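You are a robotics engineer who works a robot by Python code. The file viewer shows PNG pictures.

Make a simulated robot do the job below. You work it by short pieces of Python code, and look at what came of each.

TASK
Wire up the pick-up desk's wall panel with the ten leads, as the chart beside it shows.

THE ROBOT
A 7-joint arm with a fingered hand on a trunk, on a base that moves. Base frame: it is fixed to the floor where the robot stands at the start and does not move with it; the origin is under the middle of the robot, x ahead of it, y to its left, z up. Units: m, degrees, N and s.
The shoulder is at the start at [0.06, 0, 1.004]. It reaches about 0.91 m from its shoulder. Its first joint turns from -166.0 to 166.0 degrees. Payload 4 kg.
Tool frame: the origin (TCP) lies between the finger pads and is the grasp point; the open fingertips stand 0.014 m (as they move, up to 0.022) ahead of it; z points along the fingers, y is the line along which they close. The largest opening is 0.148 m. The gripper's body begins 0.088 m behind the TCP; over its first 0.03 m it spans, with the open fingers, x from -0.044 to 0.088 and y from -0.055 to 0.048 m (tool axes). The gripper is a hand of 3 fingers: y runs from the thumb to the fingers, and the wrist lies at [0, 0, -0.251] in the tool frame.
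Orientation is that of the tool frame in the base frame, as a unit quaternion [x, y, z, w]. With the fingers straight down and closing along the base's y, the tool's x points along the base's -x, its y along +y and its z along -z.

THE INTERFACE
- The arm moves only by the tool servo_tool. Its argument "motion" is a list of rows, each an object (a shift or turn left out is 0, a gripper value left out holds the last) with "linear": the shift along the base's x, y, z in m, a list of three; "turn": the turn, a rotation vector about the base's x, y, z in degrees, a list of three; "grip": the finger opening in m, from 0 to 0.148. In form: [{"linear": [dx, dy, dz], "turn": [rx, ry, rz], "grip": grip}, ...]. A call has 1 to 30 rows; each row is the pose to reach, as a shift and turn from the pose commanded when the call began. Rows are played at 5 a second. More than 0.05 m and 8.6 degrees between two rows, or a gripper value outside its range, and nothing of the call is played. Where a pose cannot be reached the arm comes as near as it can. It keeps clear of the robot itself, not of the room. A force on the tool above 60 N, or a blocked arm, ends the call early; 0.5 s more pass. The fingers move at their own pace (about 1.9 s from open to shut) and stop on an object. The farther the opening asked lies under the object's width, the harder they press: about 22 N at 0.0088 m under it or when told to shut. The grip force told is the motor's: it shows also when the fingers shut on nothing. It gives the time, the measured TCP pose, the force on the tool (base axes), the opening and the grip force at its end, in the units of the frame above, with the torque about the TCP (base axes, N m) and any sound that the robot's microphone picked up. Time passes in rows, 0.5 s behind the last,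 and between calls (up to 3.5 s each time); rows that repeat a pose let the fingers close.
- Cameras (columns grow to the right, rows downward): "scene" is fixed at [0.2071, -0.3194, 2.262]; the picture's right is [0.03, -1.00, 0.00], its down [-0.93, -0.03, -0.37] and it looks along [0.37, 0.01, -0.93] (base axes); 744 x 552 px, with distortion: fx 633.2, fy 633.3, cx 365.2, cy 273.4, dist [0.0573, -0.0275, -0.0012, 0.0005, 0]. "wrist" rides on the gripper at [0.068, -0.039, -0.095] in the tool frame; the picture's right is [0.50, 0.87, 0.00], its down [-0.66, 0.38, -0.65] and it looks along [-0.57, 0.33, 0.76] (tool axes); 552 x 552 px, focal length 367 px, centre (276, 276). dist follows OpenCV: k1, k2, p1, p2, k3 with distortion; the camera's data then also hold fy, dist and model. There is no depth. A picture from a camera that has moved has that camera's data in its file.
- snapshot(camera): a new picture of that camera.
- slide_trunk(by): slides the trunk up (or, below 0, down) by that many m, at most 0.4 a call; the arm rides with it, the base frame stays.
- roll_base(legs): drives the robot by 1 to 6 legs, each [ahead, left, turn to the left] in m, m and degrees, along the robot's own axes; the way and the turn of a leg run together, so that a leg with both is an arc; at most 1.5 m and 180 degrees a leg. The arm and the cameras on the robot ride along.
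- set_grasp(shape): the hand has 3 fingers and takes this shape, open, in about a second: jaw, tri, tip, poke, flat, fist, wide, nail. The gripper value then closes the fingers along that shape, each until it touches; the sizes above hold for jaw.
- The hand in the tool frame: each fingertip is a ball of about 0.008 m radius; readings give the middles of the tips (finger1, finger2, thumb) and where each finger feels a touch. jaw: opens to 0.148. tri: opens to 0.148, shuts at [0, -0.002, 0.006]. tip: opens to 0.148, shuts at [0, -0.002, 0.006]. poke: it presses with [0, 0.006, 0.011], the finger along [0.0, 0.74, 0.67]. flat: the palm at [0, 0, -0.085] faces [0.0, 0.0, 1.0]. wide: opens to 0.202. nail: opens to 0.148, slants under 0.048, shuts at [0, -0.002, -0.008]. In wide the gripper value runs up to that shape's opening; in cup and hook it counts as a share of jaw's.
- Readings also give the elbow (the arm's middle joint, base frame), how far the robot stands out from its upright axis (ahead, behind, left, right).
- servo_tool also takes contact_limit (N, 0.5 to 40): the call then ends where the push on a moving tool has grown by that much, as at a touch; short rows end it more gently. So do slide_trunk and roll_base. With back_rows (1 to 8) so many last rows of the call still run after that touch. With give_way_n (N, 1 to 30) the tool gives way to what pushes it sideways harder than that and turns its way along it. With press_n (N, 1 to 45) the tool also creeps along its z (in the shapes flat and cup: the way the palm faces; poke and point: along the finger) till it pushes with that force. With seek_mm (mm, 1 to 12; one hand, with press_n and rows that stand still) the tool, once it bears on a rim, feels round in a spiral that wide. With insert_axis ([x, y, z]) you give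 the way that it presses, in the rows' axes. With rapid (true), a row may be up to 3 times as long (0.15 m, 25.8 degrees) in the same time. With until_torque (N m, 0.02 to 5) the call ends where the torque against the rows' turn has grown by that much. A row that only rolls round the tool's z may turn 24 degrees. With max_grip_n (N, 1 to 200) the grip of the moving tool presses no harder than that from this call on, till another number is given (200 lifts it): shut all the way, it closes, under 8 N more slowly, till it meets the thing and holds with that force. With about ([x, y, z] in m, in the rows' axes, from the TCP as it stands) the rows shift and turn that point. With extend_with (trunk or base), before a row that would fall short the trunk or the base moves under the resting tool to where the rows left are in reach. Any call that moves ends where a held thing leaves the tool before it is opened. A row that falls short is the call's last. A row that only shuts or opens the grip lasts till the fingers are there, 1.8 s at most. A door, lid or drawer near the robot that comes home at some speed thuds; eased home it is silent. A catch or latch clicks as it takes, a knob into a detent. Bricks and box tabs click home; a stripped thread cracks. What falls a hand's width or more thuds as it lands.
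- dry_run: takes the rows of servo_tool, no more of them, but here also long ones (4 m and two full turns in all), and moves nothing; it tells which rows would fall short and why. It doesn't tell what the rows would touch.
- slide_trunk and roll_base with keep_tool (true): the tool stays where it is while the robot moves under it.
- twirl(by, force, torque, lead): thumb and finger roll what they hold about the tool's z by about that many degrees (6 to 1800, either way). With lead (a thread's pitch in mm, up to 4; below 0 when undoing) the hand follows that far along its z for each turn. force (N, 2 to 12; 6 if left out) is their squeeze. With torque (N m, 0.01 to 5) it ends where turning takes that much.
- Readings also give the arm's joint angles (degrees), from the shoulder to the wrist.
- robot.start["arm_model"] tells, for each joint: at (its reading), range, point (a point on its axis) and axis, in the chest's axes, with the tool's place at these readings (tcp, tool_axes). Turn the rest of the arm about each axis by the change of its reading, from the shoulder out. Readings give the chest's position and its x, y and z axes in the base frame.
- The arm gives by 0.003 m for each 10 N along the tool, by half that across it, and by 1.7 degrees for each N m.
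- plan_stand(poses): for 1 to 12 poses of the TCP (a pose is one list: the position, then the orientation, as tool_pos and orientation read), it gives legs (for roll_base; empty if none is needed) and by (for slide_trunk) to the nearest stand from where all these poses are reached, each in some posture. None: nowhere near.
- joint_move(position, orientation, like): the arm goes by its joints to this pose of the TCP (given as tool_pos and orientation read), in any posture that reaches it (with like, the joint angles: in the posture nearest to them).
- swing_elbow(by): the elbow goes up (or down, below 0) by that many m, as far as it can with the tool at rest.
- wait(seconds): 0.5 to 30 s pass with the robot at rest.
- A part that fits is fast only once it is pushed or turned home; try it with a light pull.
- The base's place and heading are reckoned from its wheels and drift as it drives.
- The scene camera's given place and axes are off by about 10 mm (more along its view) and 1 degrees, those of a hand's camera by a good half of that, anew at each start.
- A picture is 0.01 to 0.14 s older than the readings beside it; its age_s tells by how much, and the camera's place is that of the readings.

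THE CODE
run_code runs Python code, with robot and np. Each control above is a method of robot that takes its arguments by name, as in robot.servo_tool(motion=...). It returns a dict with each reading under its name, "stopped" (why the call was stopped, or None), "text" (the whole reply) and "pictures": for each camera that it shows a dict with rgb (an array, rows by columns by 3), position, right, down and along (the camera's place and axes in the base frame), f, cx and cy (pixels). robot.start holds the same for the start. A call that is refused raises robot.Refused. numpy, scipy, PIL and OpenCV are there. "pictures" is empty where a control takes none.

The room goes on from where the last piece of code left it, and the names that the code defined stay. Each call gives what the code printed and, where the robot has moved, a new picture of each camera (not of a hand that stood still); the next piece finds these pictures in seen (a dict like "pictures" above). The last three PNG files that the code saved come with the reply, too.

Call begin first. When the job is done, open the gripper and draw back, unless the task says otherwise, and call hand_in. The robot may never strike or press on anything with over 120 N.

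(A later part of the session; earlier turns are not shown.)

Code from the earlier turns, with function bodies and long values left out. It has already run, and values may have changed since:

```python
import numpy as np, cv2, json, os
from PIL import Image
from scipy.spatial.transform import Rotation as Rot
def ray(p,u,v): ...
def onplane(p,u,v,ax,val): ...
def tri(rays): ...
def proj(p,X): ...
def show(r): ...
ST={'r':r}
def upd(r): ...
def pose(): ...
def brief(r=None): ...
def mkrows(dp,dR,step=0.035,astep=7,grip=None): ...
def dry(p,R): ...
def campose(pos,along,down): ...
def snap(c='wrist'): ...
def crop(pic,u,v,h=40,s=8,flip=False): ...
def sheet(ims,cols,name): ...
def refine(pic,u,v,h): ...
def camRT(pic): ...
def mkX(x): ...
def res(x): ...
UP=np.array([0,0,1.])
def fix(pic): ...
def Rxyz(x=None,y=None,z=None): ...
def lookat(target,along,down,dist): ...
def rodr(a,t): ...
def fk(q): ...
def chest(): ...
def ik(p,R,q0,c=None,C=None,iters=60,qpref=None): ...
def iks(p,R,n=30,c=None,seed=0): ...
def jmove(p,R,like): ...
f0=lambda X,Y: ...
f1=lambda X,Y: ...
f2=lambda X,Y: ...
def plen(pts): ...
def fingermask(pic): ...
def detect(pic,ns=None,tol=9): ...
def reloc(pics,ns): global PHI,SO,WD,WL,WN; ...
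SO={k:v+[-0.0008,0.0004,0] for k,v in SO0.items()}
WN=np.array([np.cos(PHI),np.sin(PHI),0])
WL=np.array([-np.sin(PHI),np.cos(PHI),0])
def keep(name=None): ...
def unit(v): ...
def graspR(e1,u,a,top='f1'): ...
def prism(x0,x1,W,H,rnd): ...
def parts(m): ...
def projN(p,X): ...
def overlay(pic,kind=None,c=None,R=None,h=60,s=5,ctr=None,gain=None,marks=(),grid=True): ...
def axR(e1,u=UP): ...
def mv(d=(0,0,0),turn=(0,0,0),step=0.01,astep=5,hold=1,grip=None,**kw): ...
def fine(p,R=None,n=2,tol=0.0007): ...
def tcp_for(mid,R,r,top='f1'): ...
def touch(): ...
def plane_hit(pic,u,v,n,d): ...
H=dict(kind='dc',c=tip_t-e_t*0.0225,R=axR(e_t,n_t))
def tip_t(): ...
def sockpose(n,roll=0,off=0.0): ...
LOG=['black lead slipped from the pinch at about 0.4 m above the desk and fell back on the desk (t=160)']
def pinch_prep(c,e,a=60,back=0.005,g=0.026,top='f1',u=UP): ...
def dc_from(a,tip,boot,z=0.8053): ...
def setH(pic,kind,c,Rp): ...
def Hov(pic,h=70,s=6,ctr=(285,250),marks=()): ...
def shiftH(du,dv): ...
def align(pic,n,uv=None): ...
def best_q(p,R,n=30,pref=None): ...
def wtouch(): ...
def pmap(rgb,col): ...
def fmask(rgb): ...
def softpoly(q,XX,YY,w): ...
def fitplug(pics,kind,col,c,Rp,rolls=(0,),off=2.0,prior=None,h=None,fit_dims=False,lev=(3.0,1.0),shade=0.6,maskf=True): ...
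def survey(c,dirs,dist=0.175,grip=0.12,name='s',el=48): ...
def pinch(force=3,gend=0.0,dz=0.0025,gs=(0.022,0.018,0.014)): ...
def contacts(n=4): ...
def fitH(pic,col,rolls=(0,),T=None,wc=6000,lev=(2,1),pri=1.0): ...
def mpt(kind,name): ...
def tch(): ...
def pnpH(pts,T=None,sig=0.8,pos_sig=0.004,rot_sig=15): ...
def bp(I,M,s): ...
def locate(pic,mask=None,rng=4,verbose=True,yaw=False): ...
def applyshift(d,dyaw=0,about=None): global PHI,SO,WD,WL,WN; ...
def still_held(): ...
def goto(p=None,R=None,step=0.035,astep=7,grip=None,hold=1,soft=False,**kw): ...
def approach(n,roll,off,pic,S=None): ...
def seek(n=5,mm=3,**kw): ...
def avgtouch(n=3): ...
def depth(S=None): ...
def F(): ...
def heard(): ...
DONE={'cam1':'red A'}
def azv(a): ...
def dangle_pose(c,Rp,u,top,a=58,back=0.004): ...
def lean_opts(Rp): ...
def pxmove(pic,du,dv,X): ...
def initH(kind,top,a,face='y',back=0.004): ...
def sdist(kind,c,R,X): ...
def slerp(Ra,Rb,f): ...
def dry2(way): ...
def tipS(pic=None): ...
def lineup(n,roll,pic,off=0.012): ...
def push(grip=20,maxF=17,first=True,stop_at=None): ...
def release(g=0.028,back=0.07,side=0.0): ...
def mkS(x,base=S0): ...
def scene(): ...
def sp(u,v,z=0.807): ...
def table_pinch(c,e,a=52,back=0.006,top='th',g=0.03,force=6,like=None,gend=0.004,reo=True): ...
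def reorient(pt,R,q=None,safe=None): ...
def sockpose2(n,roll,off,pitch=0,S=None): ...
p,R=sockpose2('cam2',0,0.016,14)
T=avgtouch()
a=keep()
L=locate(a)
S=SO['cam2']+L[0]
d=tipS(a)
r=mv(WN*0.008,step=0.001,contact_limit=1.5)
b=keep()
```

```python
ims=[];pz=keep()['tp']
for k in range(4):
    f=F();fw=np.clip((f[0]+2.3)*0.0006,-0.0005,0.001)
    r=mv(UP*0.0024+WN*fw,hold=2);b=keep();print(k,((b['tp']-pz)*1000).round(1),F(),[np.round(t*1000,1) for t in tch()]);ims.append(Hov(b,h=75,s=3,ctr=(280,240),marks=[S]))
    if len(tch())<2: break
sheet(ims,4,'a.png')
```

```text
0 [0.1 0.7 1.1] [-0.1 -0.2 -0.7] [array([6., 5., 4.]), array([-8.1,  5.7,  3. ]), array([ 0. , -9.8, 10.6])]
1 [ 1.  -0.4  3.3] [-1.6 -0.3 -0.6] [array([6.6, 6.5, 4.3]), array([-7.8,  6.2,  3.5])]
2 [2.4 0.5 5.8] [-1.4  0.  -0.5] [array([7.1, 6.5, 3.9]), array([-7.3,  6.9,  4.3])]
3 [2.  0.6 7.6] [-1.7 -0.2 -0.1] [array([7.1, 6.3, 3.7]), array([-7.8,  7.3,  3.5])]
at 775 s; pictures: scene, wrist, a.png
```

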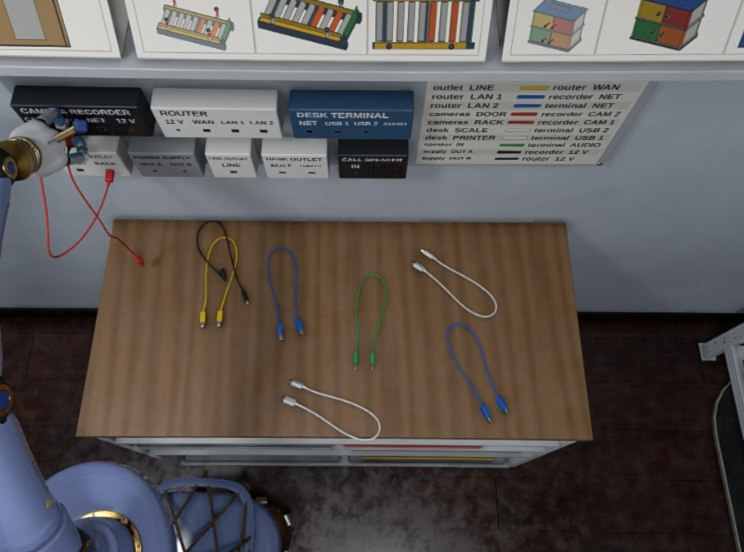

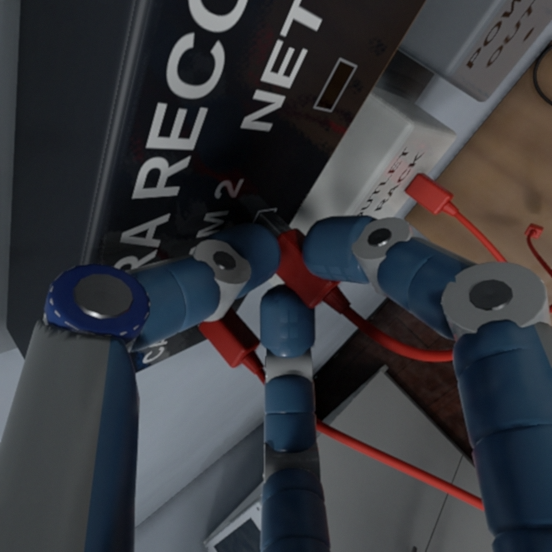

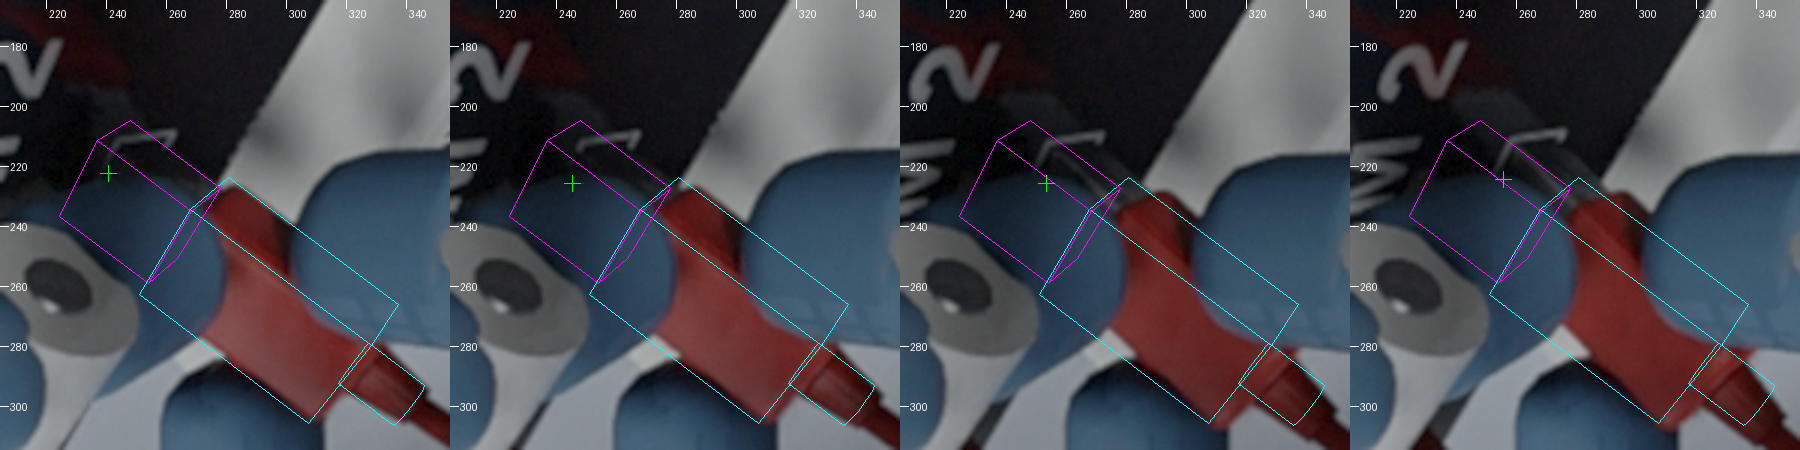

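```python
piv=H['c']+H['R'].apply([-0.0067,0,0.0045])
def pitchH(deg,piv):
    Q=Rot.from_rotvec(H['R'].apply([0,1,0])*np.radians(deg));H['c']=piv+Q.apply(H['c']-piv);H['R']=Q*H['R']
pitchH(14,piv);T=tch()
Hov(b,h=65,s=9,ctr=(295,255),marks=[S]).save('a.png')
```

```text
at 775 s; pictures: a.png
```

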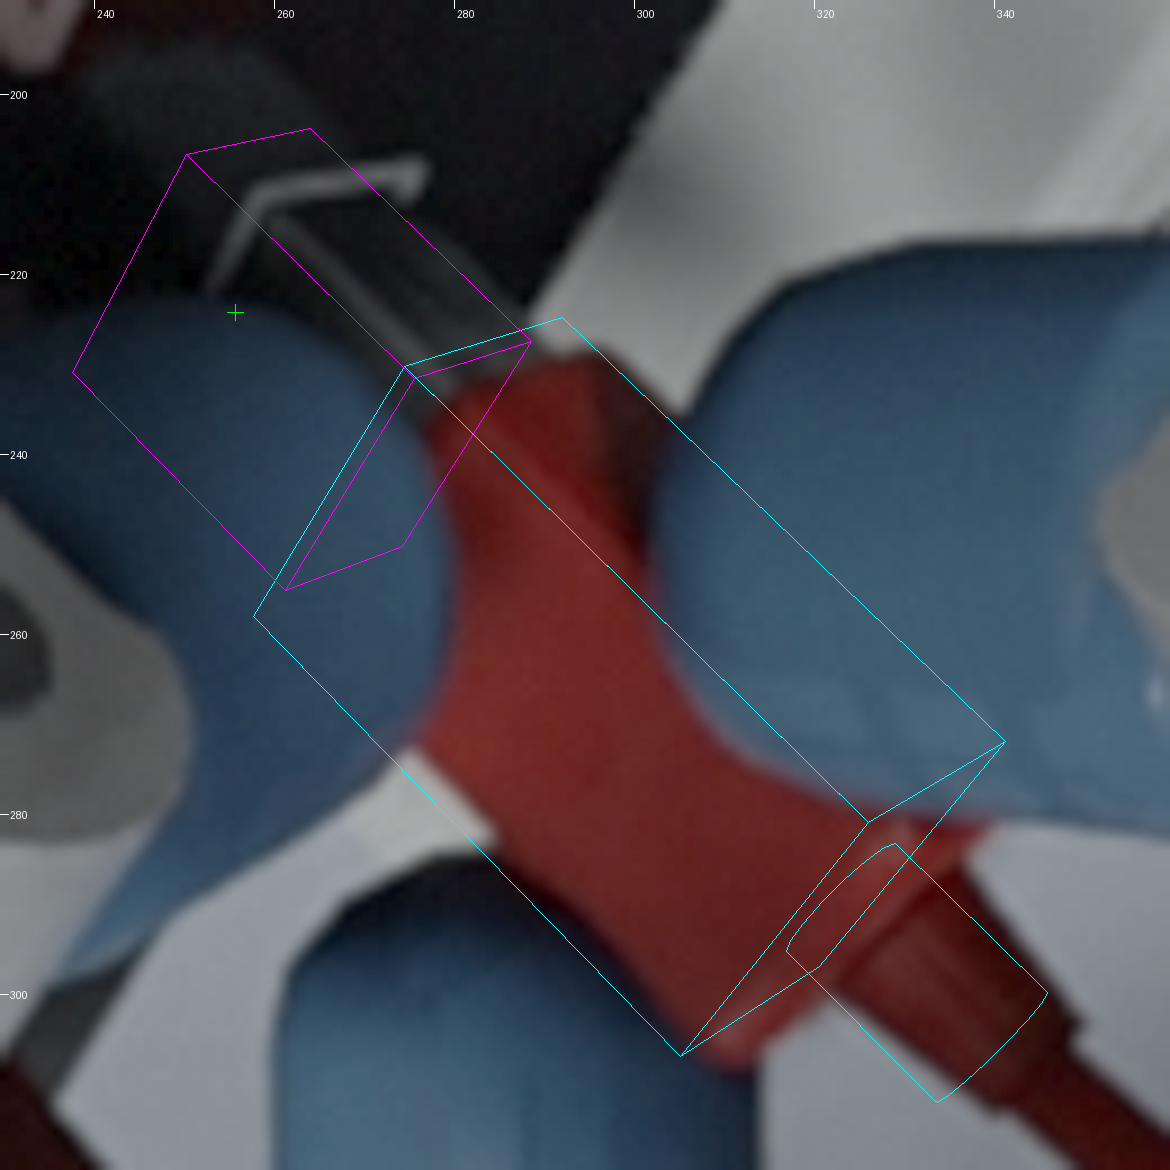

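```python
pnpH({'f-+':(279,233.5),'f--':(296.3,228.2),'r-+':(330,283),'r++':(311,308),'n-+':(259.5,213.5),'boot':(345,308)},T,rot_sig=30)
def attitude(pic=None):
    pic=pic or keep();Rw=pic['tR']*H['R'];Q=axR(WN,UP).inv()*Rw
    e=Q.apply([1,0,0]);y=Q.apply([0,1,0]);rl=np.degrees(np.arctan2(y[2],y[1]))
    print('nose yaw(left+)',round(np.degrees(np.arcsin(e[1])),1),'pitch(up+)',round(np.degrees(np.arcsin(e[2])),1),'roll',round(rl,1),'tip',tipS(pic).round(1))
attitude(b)
```

```text
dx [ 0.4  1.9 -0.5 -2.   1.2  1. ] sd [0.3 0.3 0.5 1.8 1.2 0.8] res [ 0.8  0.6  0.6  0.1 -0.2 -0.1 -0.4 -0.4 -1.  -0.1  0.1 -0.  -0.3 -0.2]
c [-0.0003  0.0055  0.0113] e [-0.0491 -0.7361  0.6751] y [-0.9959  0.0877  0.0231] contacts [array([-6.1, -7.5,  4.5]), array([-6.2,  7.4,  5.1])]
nose yaw(left+) -0.3 pitch(up+) 1.5 roll -3.2 tip [ 2.2  0.2 -2.5]
at 775 s; pictures: none, as the robot has not moved
```

```python
r=mv(UP*0.0006,turn=WN*2,hold=1)
r=mv(WN*0.004,step=0.001,contact_limit=2.0);b=keep();print(tipS(b).round(1),F(),[np.round(t*1000,1) for t in tch()])
ok,ims=push(first=False,grip=16)
sheet([Hov(i,h=75,s=4,ctr=(290,250),marks=[S]) for i in [b]+ims],2,'a.png')
```

```text
[3.4 0.4 0.4] [-1.7 -0.5 -0.1] [array([6.1, 5.8, 4.6]), array([-8.2,  7.1,  4. ])]
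0 [ 3.6 -0.   1. ] [-5.8 -0.2 -0.2] 16.1 [] 
1 [ 3.8 -0.1  1.2] [-7.7 -1.   0.4] 16.7 [] 
2 [ 6.6 -0.3 -0.1] [-8.7 -0.1  0.2] 15.4 [] 
3 [ 6.2  0.4 -0.9] [-11.8  -0.7  -1.2] 16.3 [] stopped in row 3: the held thing left the tool; the commanded pose is now the measured one
4 [ 6.9  0.3 -1.1] [-9.7 -1.4 -0.3] 15.9 [] 
5 [8.3 0.4 1.2] [-12.   -0.1   0.2] 16.0 [] 
6 [7.6 0.3 0.4] [-14.8   0.7  -1.5] 15.6 [] stopped in row 3: the held thing left the tool; the commanded pose is now the measured one
7 [8.  0.5 0.4] [-11.6  -0.8   0. ] 16.0 [] 
8 [7.9 0.3 0.2] [-14.5  -0.3  -1. ] 15.5 [] stopped in row 3: the held thing left the tool; the commanded pose is now the measured one
9 [8.1 0.2 0. ] [-9.2  0.3 -0.2] 16.3 [] 
10 [ 7.6  1.  -0.9] [-14.3  -0.9  -0.4] 16.4 [] stopped in row 3: the held thing left the tool; the commanded pose is now the measured one
11 [ 8.1  0.5 -0.6] [-11.6  -0.8   0.1] 15.6 [] 
12 [ 8.8  0.6 -1. ] [-13.9  -0.9  -0.9] 15.8 [] stopped in row 3: the held thing left the tool; the commanded pose is now the measured one
13 [ 8.1  0.1 -0.6] [-11.5  -0.8   0. ] 16.2 []
at 791 s; pictures: scene, wrist, a.png
```

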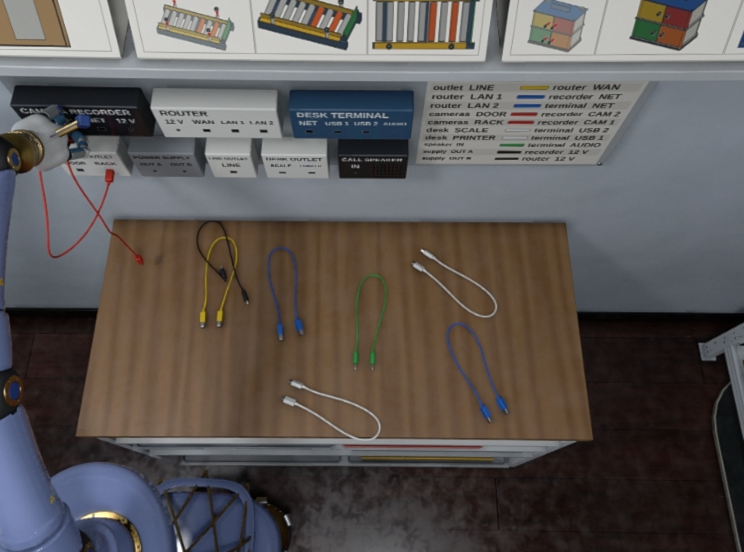

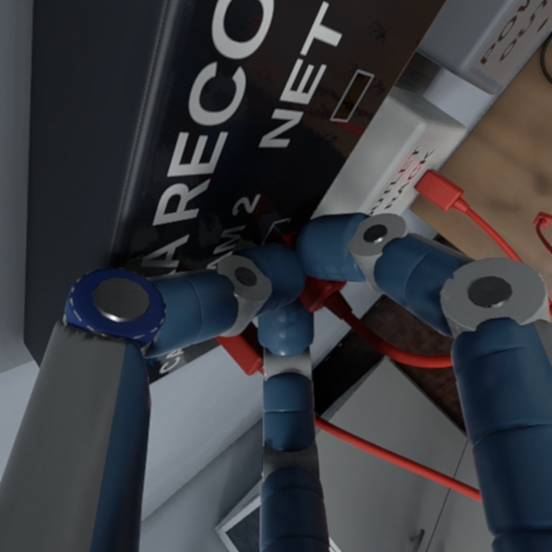

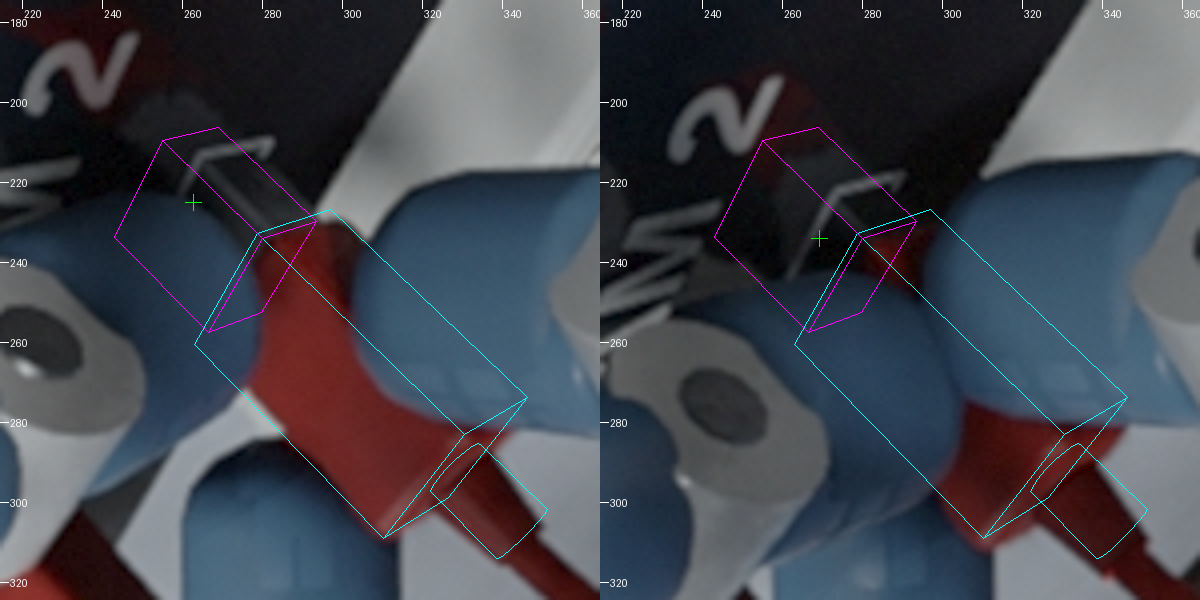

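```python
touch()
upd(robot.servo_tool(motion=[{'linear':[float(x) for x in -WN*0.002*i],'grip':0.0} for i in (1,2,2)],max_grip_n=6));touch()
b=keep();print(tipS(b),F())
Hov(b,h=75,s=6,ctr=(290,250),marks=[S]).save('a.png')
```

```text
tips [[0.0132, 0.0032, 0.003], [-0.0123, 0.005, 0.0031], [0.0001, -0.0039, -0.002]] touch [[0.0074, 0.0028, 0.0039], [-0.007, 0.0037, 0.0033], None] gap 0.021 gf 16.2 F [-11.2, -1.8, 0.4] [-11.4, -1.41, 0.0] stop None
tips [[0.0131, 0.0028, 0.0052], [-0.0133, 0.0055, 0.0041], [-0.0004, -0.0119, 0.0016]] touch [[0.0072, 0.0035, 0.0042], [-0.0072, 0.0048, 0.0038], None] gap 0.0214 gf 7.4 F [-4.0, -0.7, 1.2] None stop stopped in row 3: the held thing left the tool; the commanded pose is now the measured one
[ 8.241   0.1561 -0.1479] [-4.  -0.5  1.2]
at 792 s; pictures: scene, wrist, a.png
```

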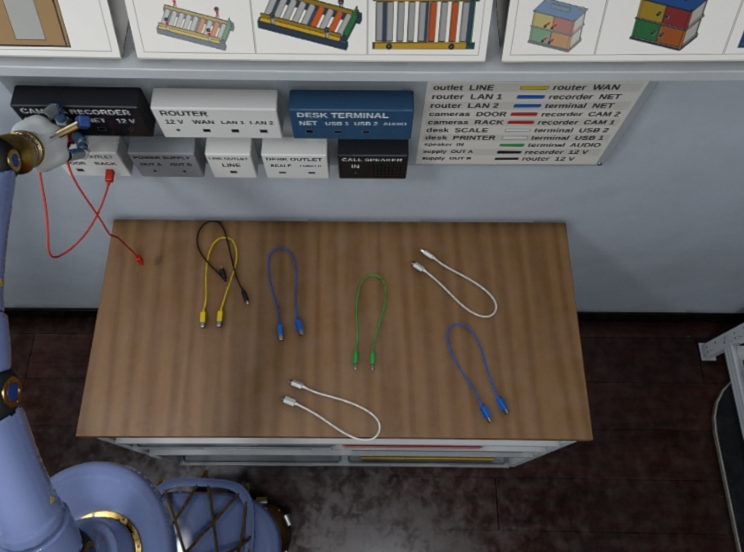

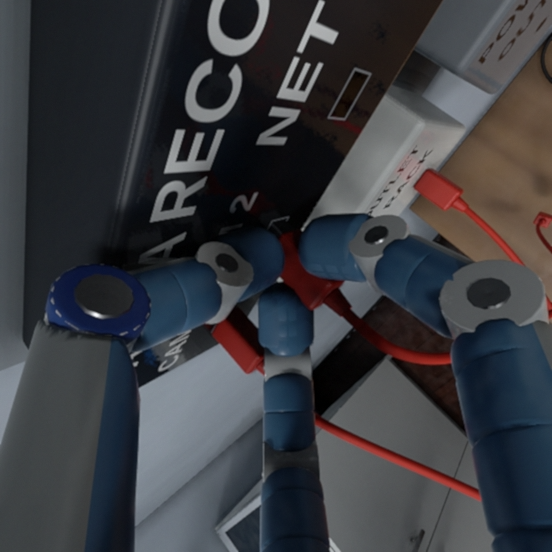

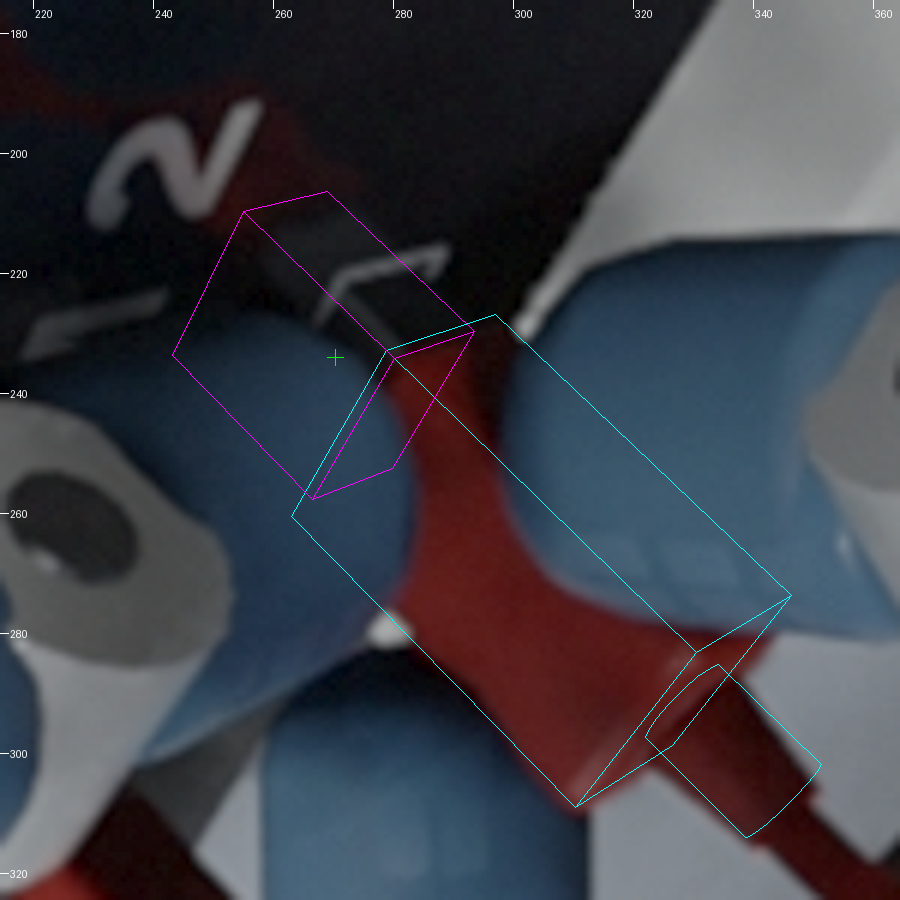

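```python
mv(-WN*0.001,hold=1)
upd(robot.servo_tool(motion=[{'grip':0.027}]*4,max_grip_n=200));touch()
b=keep();cW=S+WN*(0.0065-0.026);RW=axR(WN,UP)
im1=overlay(b,'rj',cW,RW,h=75,s=5,ctr=(290,250))
R=graspR(WN,UP,52,'th');mid=cW-WN*0.005
p=mid-R.apply([0,0.0055,0.004]);print((p-b['tp'])*1000,(R*b['tR'].inv()).as_rotvec(degrees=True))
mv(p-b['tp'],(R*b['tR'].inv()).as_rotvec(degrees=True),step=0.002,astep=2,contact_limit=2.5);touch();b2=keep()
sheet([im1,overlay(b2,'rj',cW,RW,h=75,s=5,ctr=(290,250))],2,'a.png')
```

```text
tips [[0.0197, 0.0106, 0.0052], [-0.0185, 0.0109, 0.0051], [-0.0003, -0.0181, 0.0058]] touch [None, None, [-0.0029, -0.0233, 0.0096]] gap 0.0263 gf 0.1 F [-8.7, -1.2, -3.2] [-4.17, -0.46, -1.0] stop None
[ 0.3766 -0.4716 -3.4347] [-2.8972 -9.328   2.8265]
tips [[0.0197, 0.0106, 0.0052], [-0.0185, 0.0109, 0.0051], [0.0003, -0.0212, 0.0058]] touch [None, None, [-0.0018, -0.0252, 0.0137]] gap 0.0263 gf 0.0 F [-10.2, -1.9, -2.1] None stop stopped in row 4: the force on the tool changed by as much as was asked; the commanded pose now lies on the row's line, as far along as the tool got
at 798 s; pictures: scene, wrist, a.png
```

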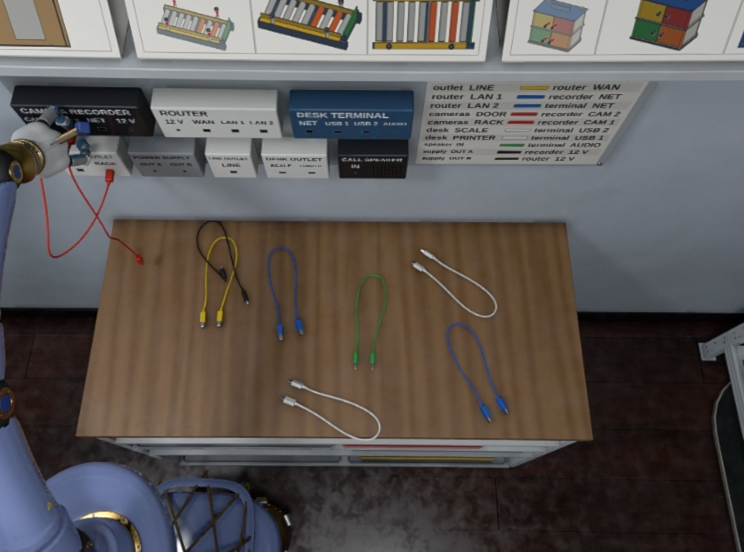

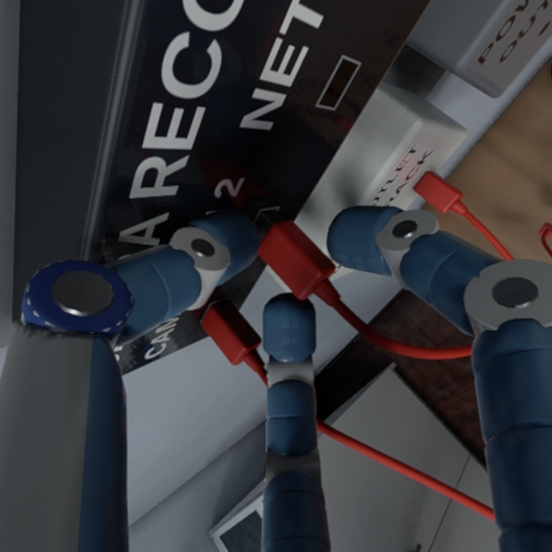

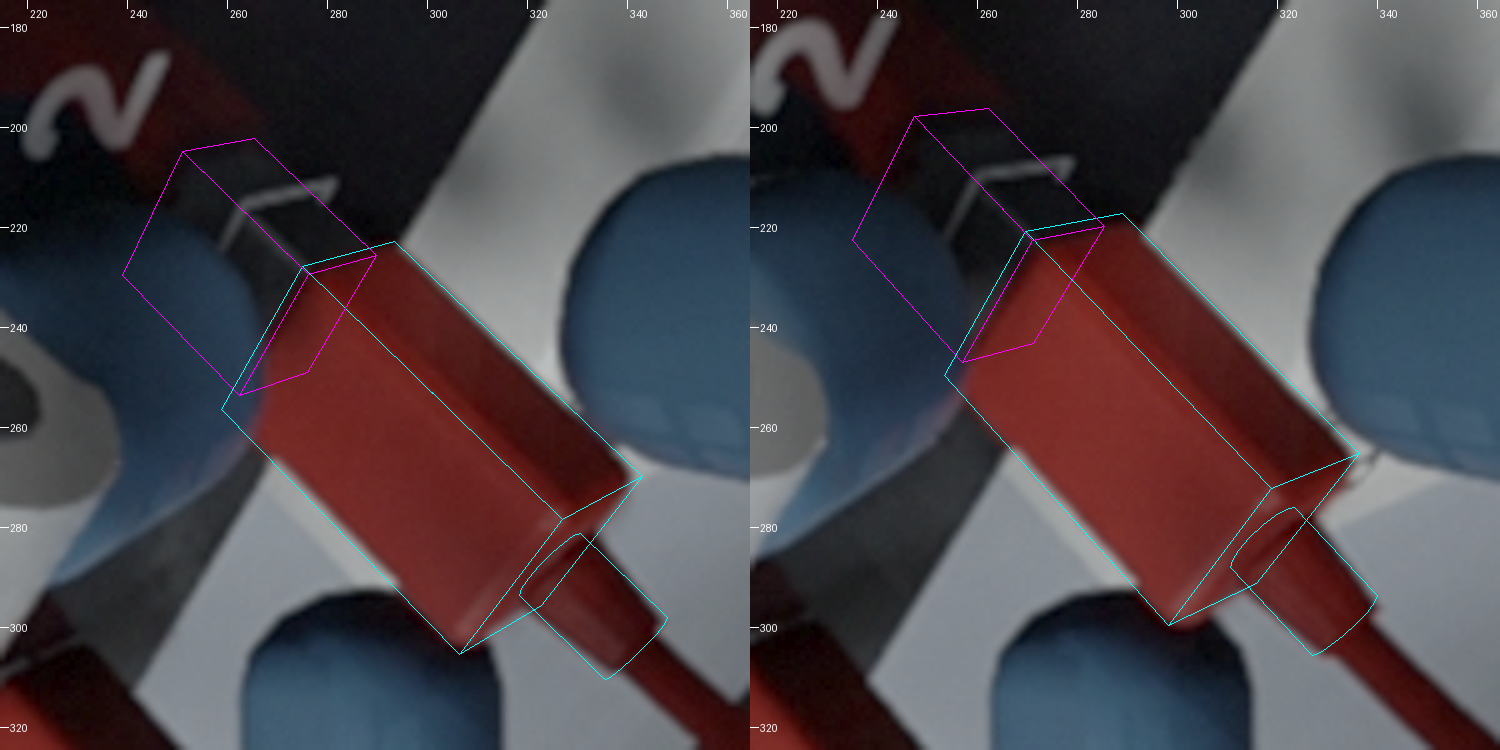

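```python
LOG.append('thumb tip pressed recorder face ~10 N on opening at CAM2 (t=798)')
mv(-WN*0.003,grip=0.022,hold=2);touch()
cW=S+WN*(0.0058-0.026);mid=cW-WN*0.006
p=mid-R.apply([0,0.0055,0.004]);b=keep()
mv(p-b['tp'],(R*b['tR'].inv()).as_rotvec(degrees=True),step=0.002,astep=2,contact_limit=2.5);touch()
upd(robot.servo_tool(motion=[{'grip':0.004}]*4,max_grip_n=8));touch();b2=keep()
setH(b2,'rj',cW,RW);print([(H['R'].inv().apply(t-H['c'])*1000).round(1) for t in tch()])
Hov(b2,h=75,s=5,ctr=(290,250)).save('a.png')
```

```text
tips [[0.0173, 0.0107, 0.0059], [-0.0171, 0.0099, 0.0052], [0.0005, -0.019, 0.0056]] touch None gap 0.0214 gf 0.1 F [0.6, 0.0, -0.9] [-1.39, 0.12, -0.46] stop None
tips [[0.0173, 0.0107, 0.0059], [-0.0171, 0.0099, 0.0052], [0.0005, -0.019, 0.0056]] touch None gap 0.0214 gf 0.1 F [0.2, -0.7, -0.6] None stop None
tips [[0.0131, 0.0057, 0.0061], [-0.0128, 0.0058, 0.0056], [0.0003, -0.0114, 0.0037]] touch [[0.0076, 0.0066, 0.007], [-0.0069, 0.0056, 0.0063], [-0.0001, -0.0058, 0.0073]] gap 0.0128 gf 6.1 F [-0.9, -0.5, -0.4] [-0.95, -0.27, -0.02] stop None
[array([-5.2, -6.9, -4.4]), array([-5.2,  7.6, -3.2]), array([2.7, 0.8, 5.1])]
at 802 s; pictures: scene, wrist, a.png
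```

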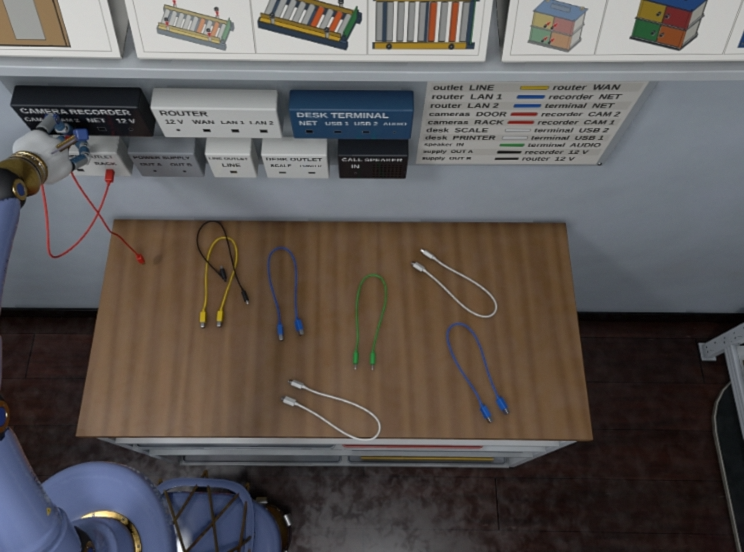

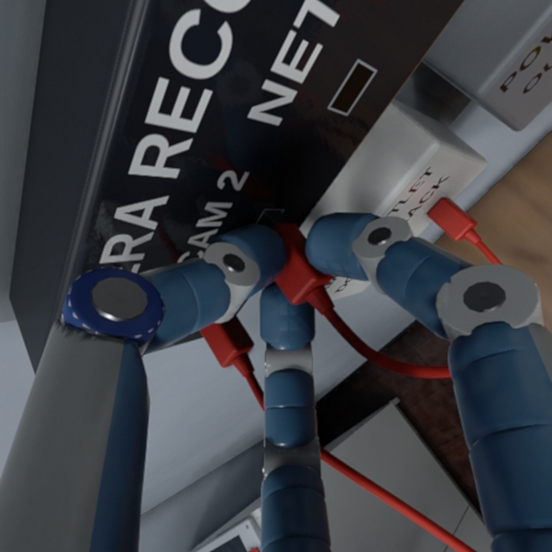

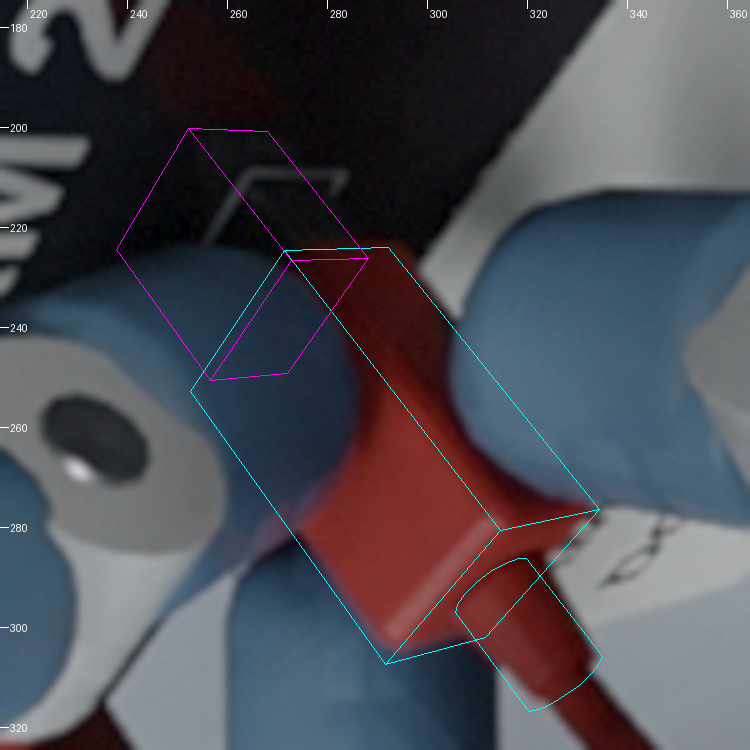

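```python
ok,ims=push(first=False,grip=20,maxF=20);touch()
Hov(ims[-1],h=75,s=5,ctr=(290,250)).save('a.png')
```

```text
0 [ 6.5 -0.4  1.4] [-3.8 -0.5  0.2] 19.9 [] 
1 [ 7.5 -0.4  1.9] [-6.4 -0.5  0.8] 20.1 [] 
2 [9.2 0.5 2.5] [-9.1  0.   0.8] 20.1 [] 
3 [10.4 -0.4  1.9] [-10.7  -0.7   0.2] 19.9 [] 
4 [12.5 -0.8  2.8] [-9.1  0.3  0.1] 20.3 [] 
5 [13.9  0.2  2.1] [-10.1  -0.4   0.1] 19.8 ['heard: snap'] 
seated [13.8 -0.4  2.9] [-5.7  0.2  0.5]
tips [[0.013, 0.0069, 0.0047], [-0.0117, 0.0072, 0.005], [0.0004, -0.0079, 0.0034]] touch [[0.0084, 0.0063, 0.0061], [-0.0072, 0.0068, 0.0045], [-0.0002, -0.0033, 0.0072]] gap 0.0121 gf 20.2 F [-5.7, -0.1, 0.5] None stop None
at 809 s; pictures: scene, wrist, a.png
```

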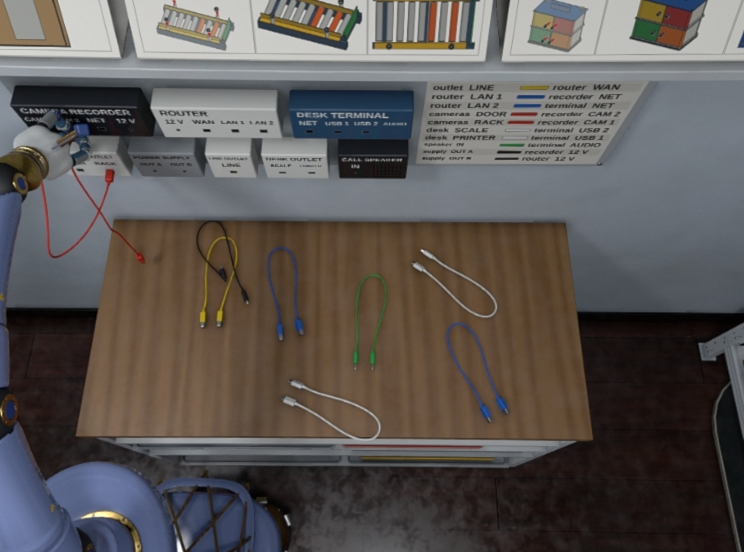

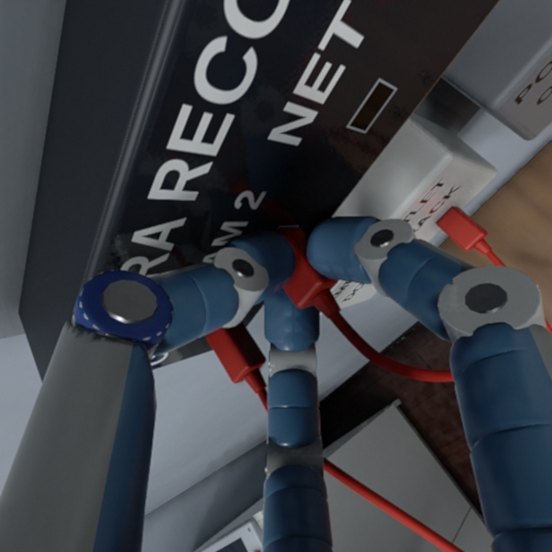

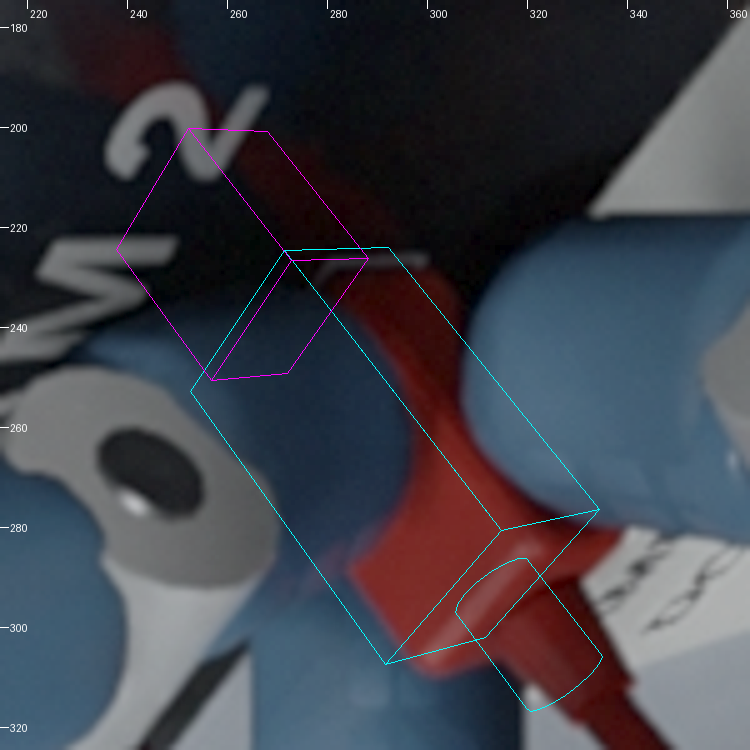

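```python
DONE['cam2']='red B'
def release(g=0.021,back=0.07,g2=0.04):
    f=F()
    if f[0]<-1.5: mv(WN*max(f[0]*0.0004,-0.004),step=0.002,hold=0)
    g0=ST['r']['finger_gap']
    upd(robot.servo_tool(motion=[{'grip':g,'linear':[float(x) for x in -WN*0.001*i]} for i in (0.5,2,4,5,5)],max_grip_n=200));print('open',F(),ST['r'].get('touch'))
    zt=pose()[1].apply([0,0,1]);mv(-unit(zt+WN)*0.02,step=0.007,hold=0);j=keep()
    r=mv(-zt*back,step=0.015,grip=g2,contact_limit=3);print('withdrawn',r['stopped'],heard());return j,keep()
j,k=release()
sheet([overlay(i,'rj',S-WN*0.0125,axR(WN),h=75,s=4) for i in (j,k)],2,'a.png')
```

```text
open [ 0.8 -0.3 -0.5] None
withdrawn None []
at 816 s; pictures: scene, wrist, a.png
```

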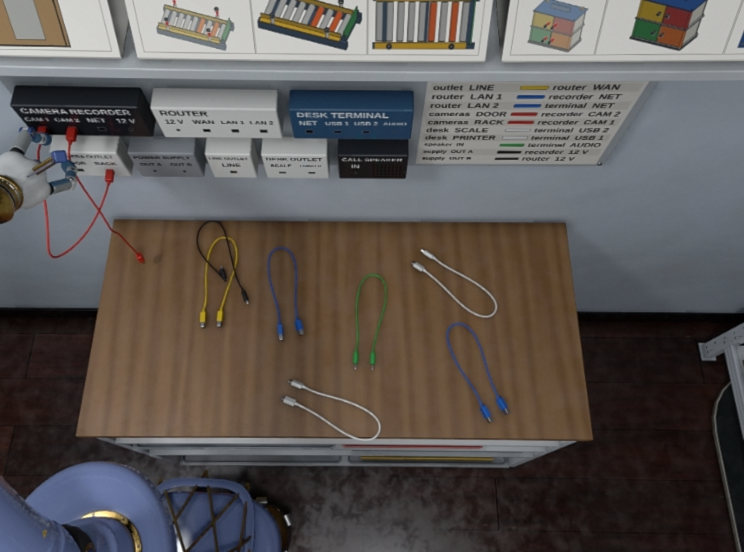

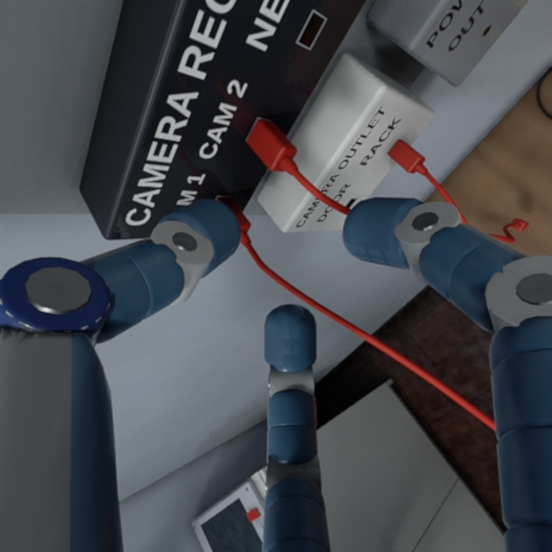

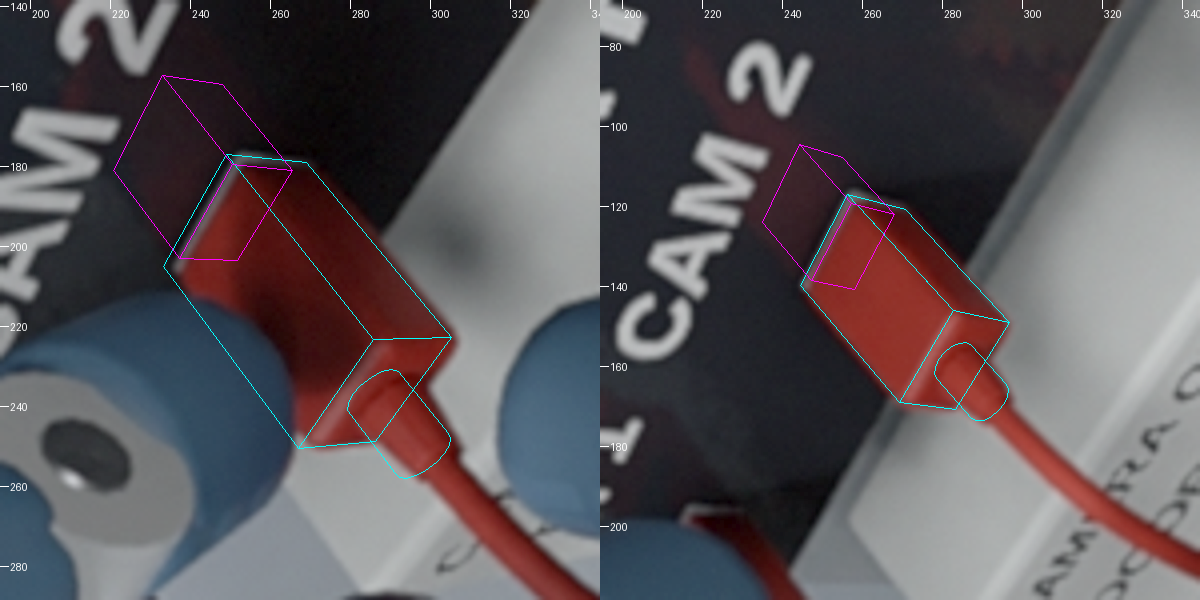

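```python
sc=scene();c0,e_=tri([ray(k,516,228),ray(sc,141,257)]);print(c0,e_)
goto([0.56,0.22,1.33],grip=0.10,step=0.03)
p,R=lookat([0.76,0.27,1.08],[0.9,0.25,-0.3],[0.3,0.05,0.9],0.38);print(p)
for l in iks(p,R,20)[:5]: print(round(l[0]),l[1].round(0))
brief()
```

```text
[0.7644 0.2668 0.8599] [0.0039332400800459535, 0.003933240080045794]
[0.5209 0.2091 1.1616]
20 [-55. -17. -47. 127. -12.  35. -61.]
20 [ 28. -12.  23. 127.  26.  38. -95.]
20 [ 107.  -63.   58.  127.   80.   91. -136.]
20 [-33. -13. -30. 127.   3.  34. -74.]
20 [  3. -11.   1. 127.  17.  36. -87.]
stop None pos [0.56, 0.2198, 1.3296] q [0.653, -0.619, 0.3, -0.317] F [-0.1, -0.1, 0.2] gap 0.0998 gf 0.0 J [-12.4, -19.4, -3.4, 114.3, -10.8, 34.0, -167.6]
at 818 s; pictures: scene, wrist
```

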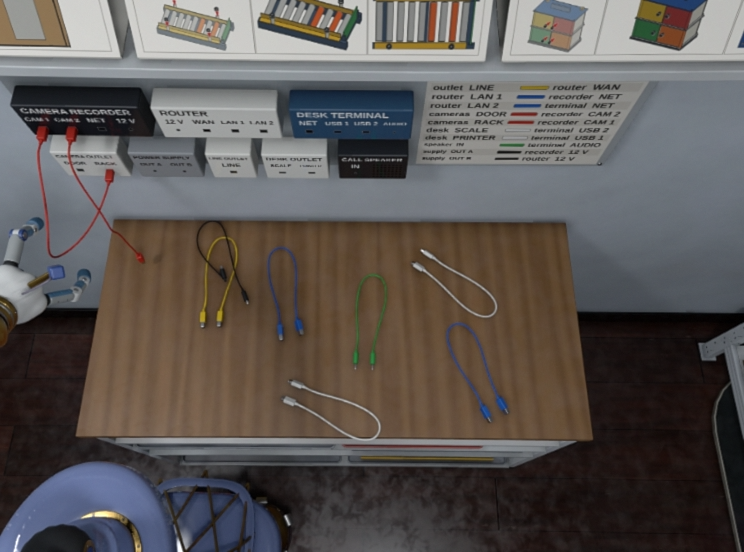

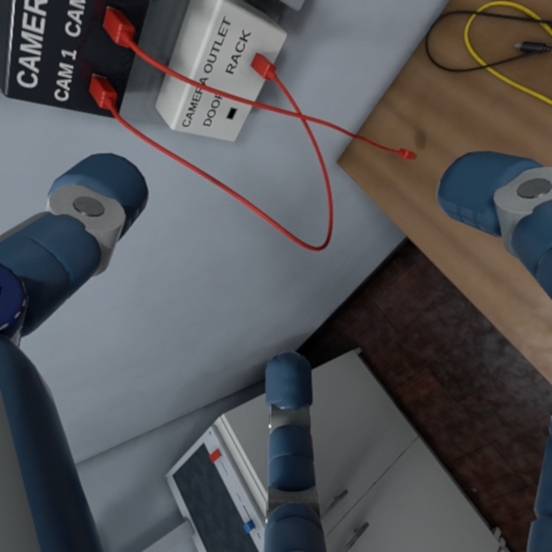

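```python
k2=keep();sc=scene();c0,e_=tri([ray(k2,408,155),ray(sc,141,257),ray(k,516,228)]);print(c0,e_)
p,R=lookat([0.76,0.27,1.10],[0.75,0.6,-0.15],[0.1,0.1,0.9],0.36);print(p,dry(p,R).split('\n')[0])
goto([0.52,0.12,1.25],slerp(pose()[1],R,0.5),hold=0);goto(p,R);k3=keep();brief()
Image.fromarray(k3['rgb']).rotate(180).resize((1104,1104),Image.BICUBIC).save('a.png')
```

```text
[0.7638 0.2658 0.857 ] [0.004021876860120961, 0.00410522565696567, 0.004768010624481436]
[0.5718 0.1264 1.139 ] every row is in reach
stop None pos [0.5731, 0.126, 1.1396] q [-0.078, 0.936, 0.184, 0.288] F [-0.3, -0.1, 0.1] gap 0.0998 gf 0.0 J [-13.6, 6.7, -40.7, 117.9, 54.7, 50.8, -159.0]
at 822 s; pictures: scene, wrist, a.png
```

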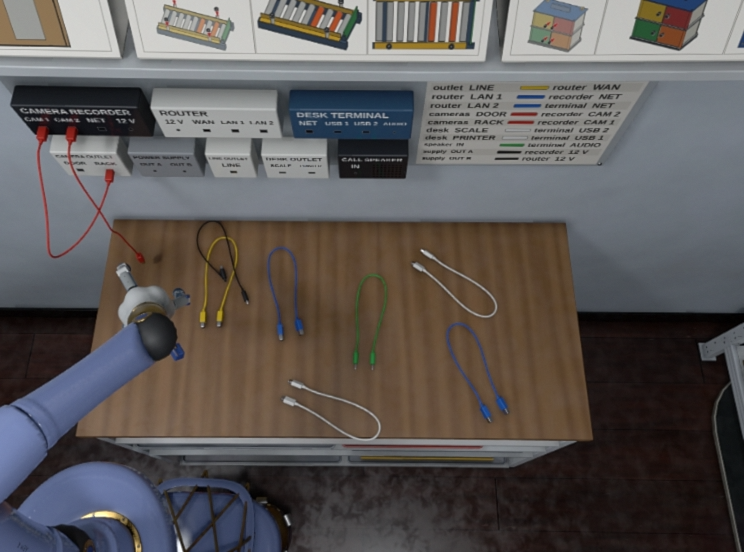

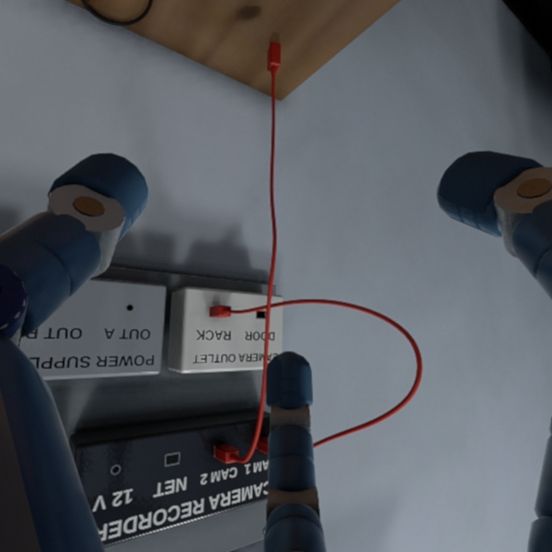

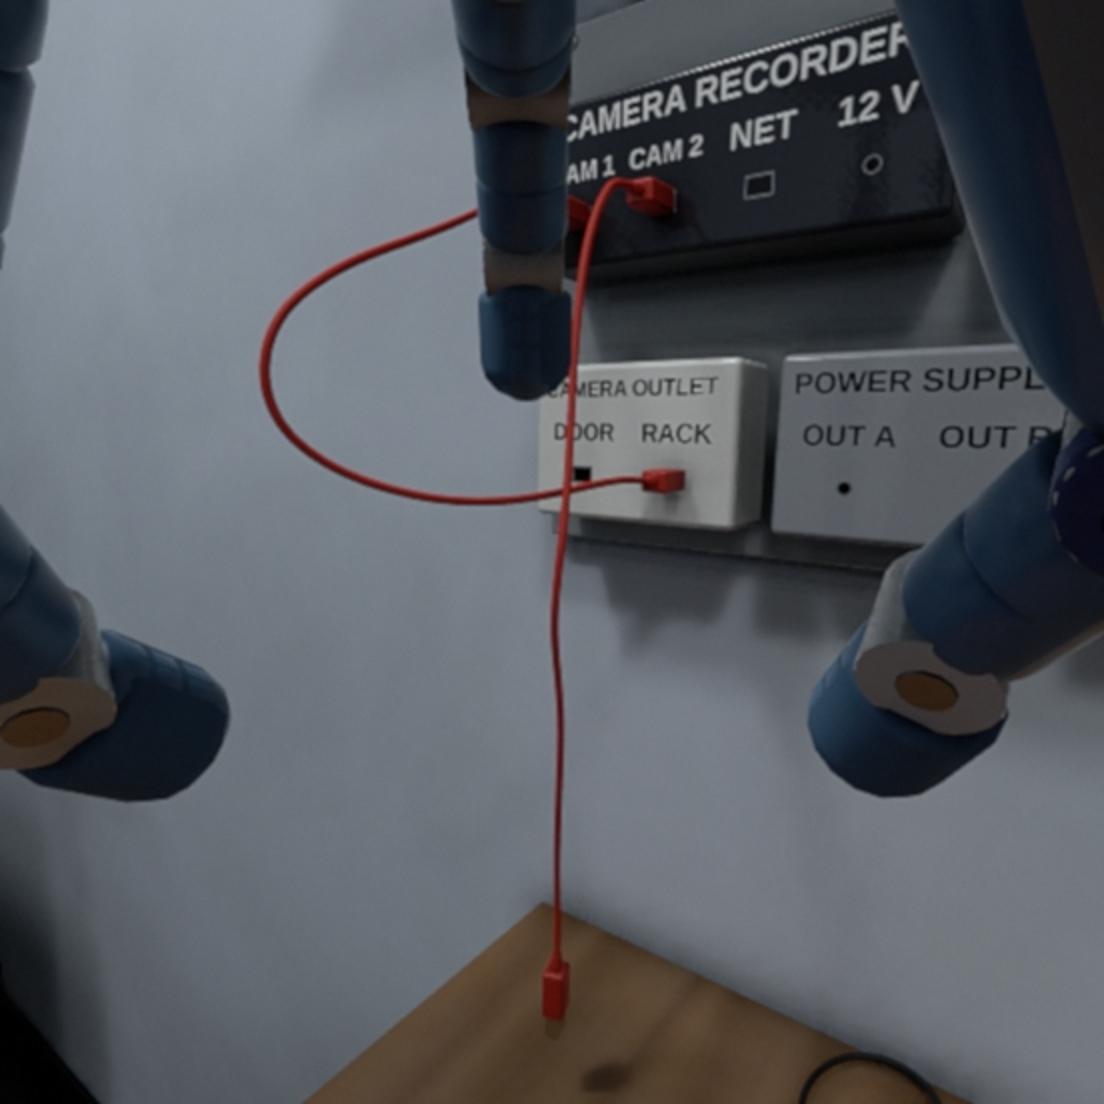

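```python
from scipy.ndimage import distance_transform_edt as edt, map_coordinates
def redmask(p,th=0.12):
    f=p['rgb'].astype(float)+3;S_=f.sum(2);return ((f[...,0]-f[...,1])/S_>0.25)&(f[...,0]>60)
def cable3d(p1,uvs,others,mask=redmask,rng=(0.1,0.7)):
    D=[edt(~mask(o)) for o in others];out=[]
    for uv in uvs:
        o,d=ray(p1,*uv);ts=np.arange(*rng,0.001);X=o+ts[:,None]*d
        cst=0
        for q,dd in zip(others,D):
            u=projN(q,X);cst=cst+map_coordinates(dd,[u[:,1],u[:,0]],order=1,cval=50)
        i=np.argmin(cst);out.append(X[i]);print(uv,X[i].round(3),round(cst[i],1))
    return np.array(out)
LA=cable3d(k3,[(240,311),(285,303),(320,301),(360,308),(400,328),(420,365),(408,400),(375,422),(340,435),(320,443)],[k2,sc])
LB=cable3d(k3,[(250,458),(261,420),(268,330),(273,270),(274,200),(273,120)],[k2,sc])
```

```text
(240, 311) [0.928 0.339 1.125] 7.9
(285, 303) [0.942 0.436 1.106] 5.5
(320, 301) [0.831 0.403 1.112] 4.0
(360, 308) [0.726 0.354 1.128] 1.3
(400, 328) [0.663 0.327 1.149] 0.1
(420, 365) [0.632 0.304 1.177] 9.3
(408, 400) [0.638 0.295 1.202] 1.4
(375, 422) [0.666 0.294 1.222] 2.6
(340, 435) [0.706 0.299 1.241] 0.9
(320, 443) [0.732 0.302 1.254] 10.9
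(250, 458) [0.783 0.26  1.272] 0.9
(261, 420) [0.851 0.324 1.258] 0.0
(268, 330) [0.739 0.244 1.153] 0.0
(273, 270) [0.765 0.27  1.094] 1.1
(274, 200) [0.743 0.252 1.032] 1.4
(273, 120) [0.761 0.263 0.937] 0.1
at 822 s; pictures: none, as the robot has not moved
```

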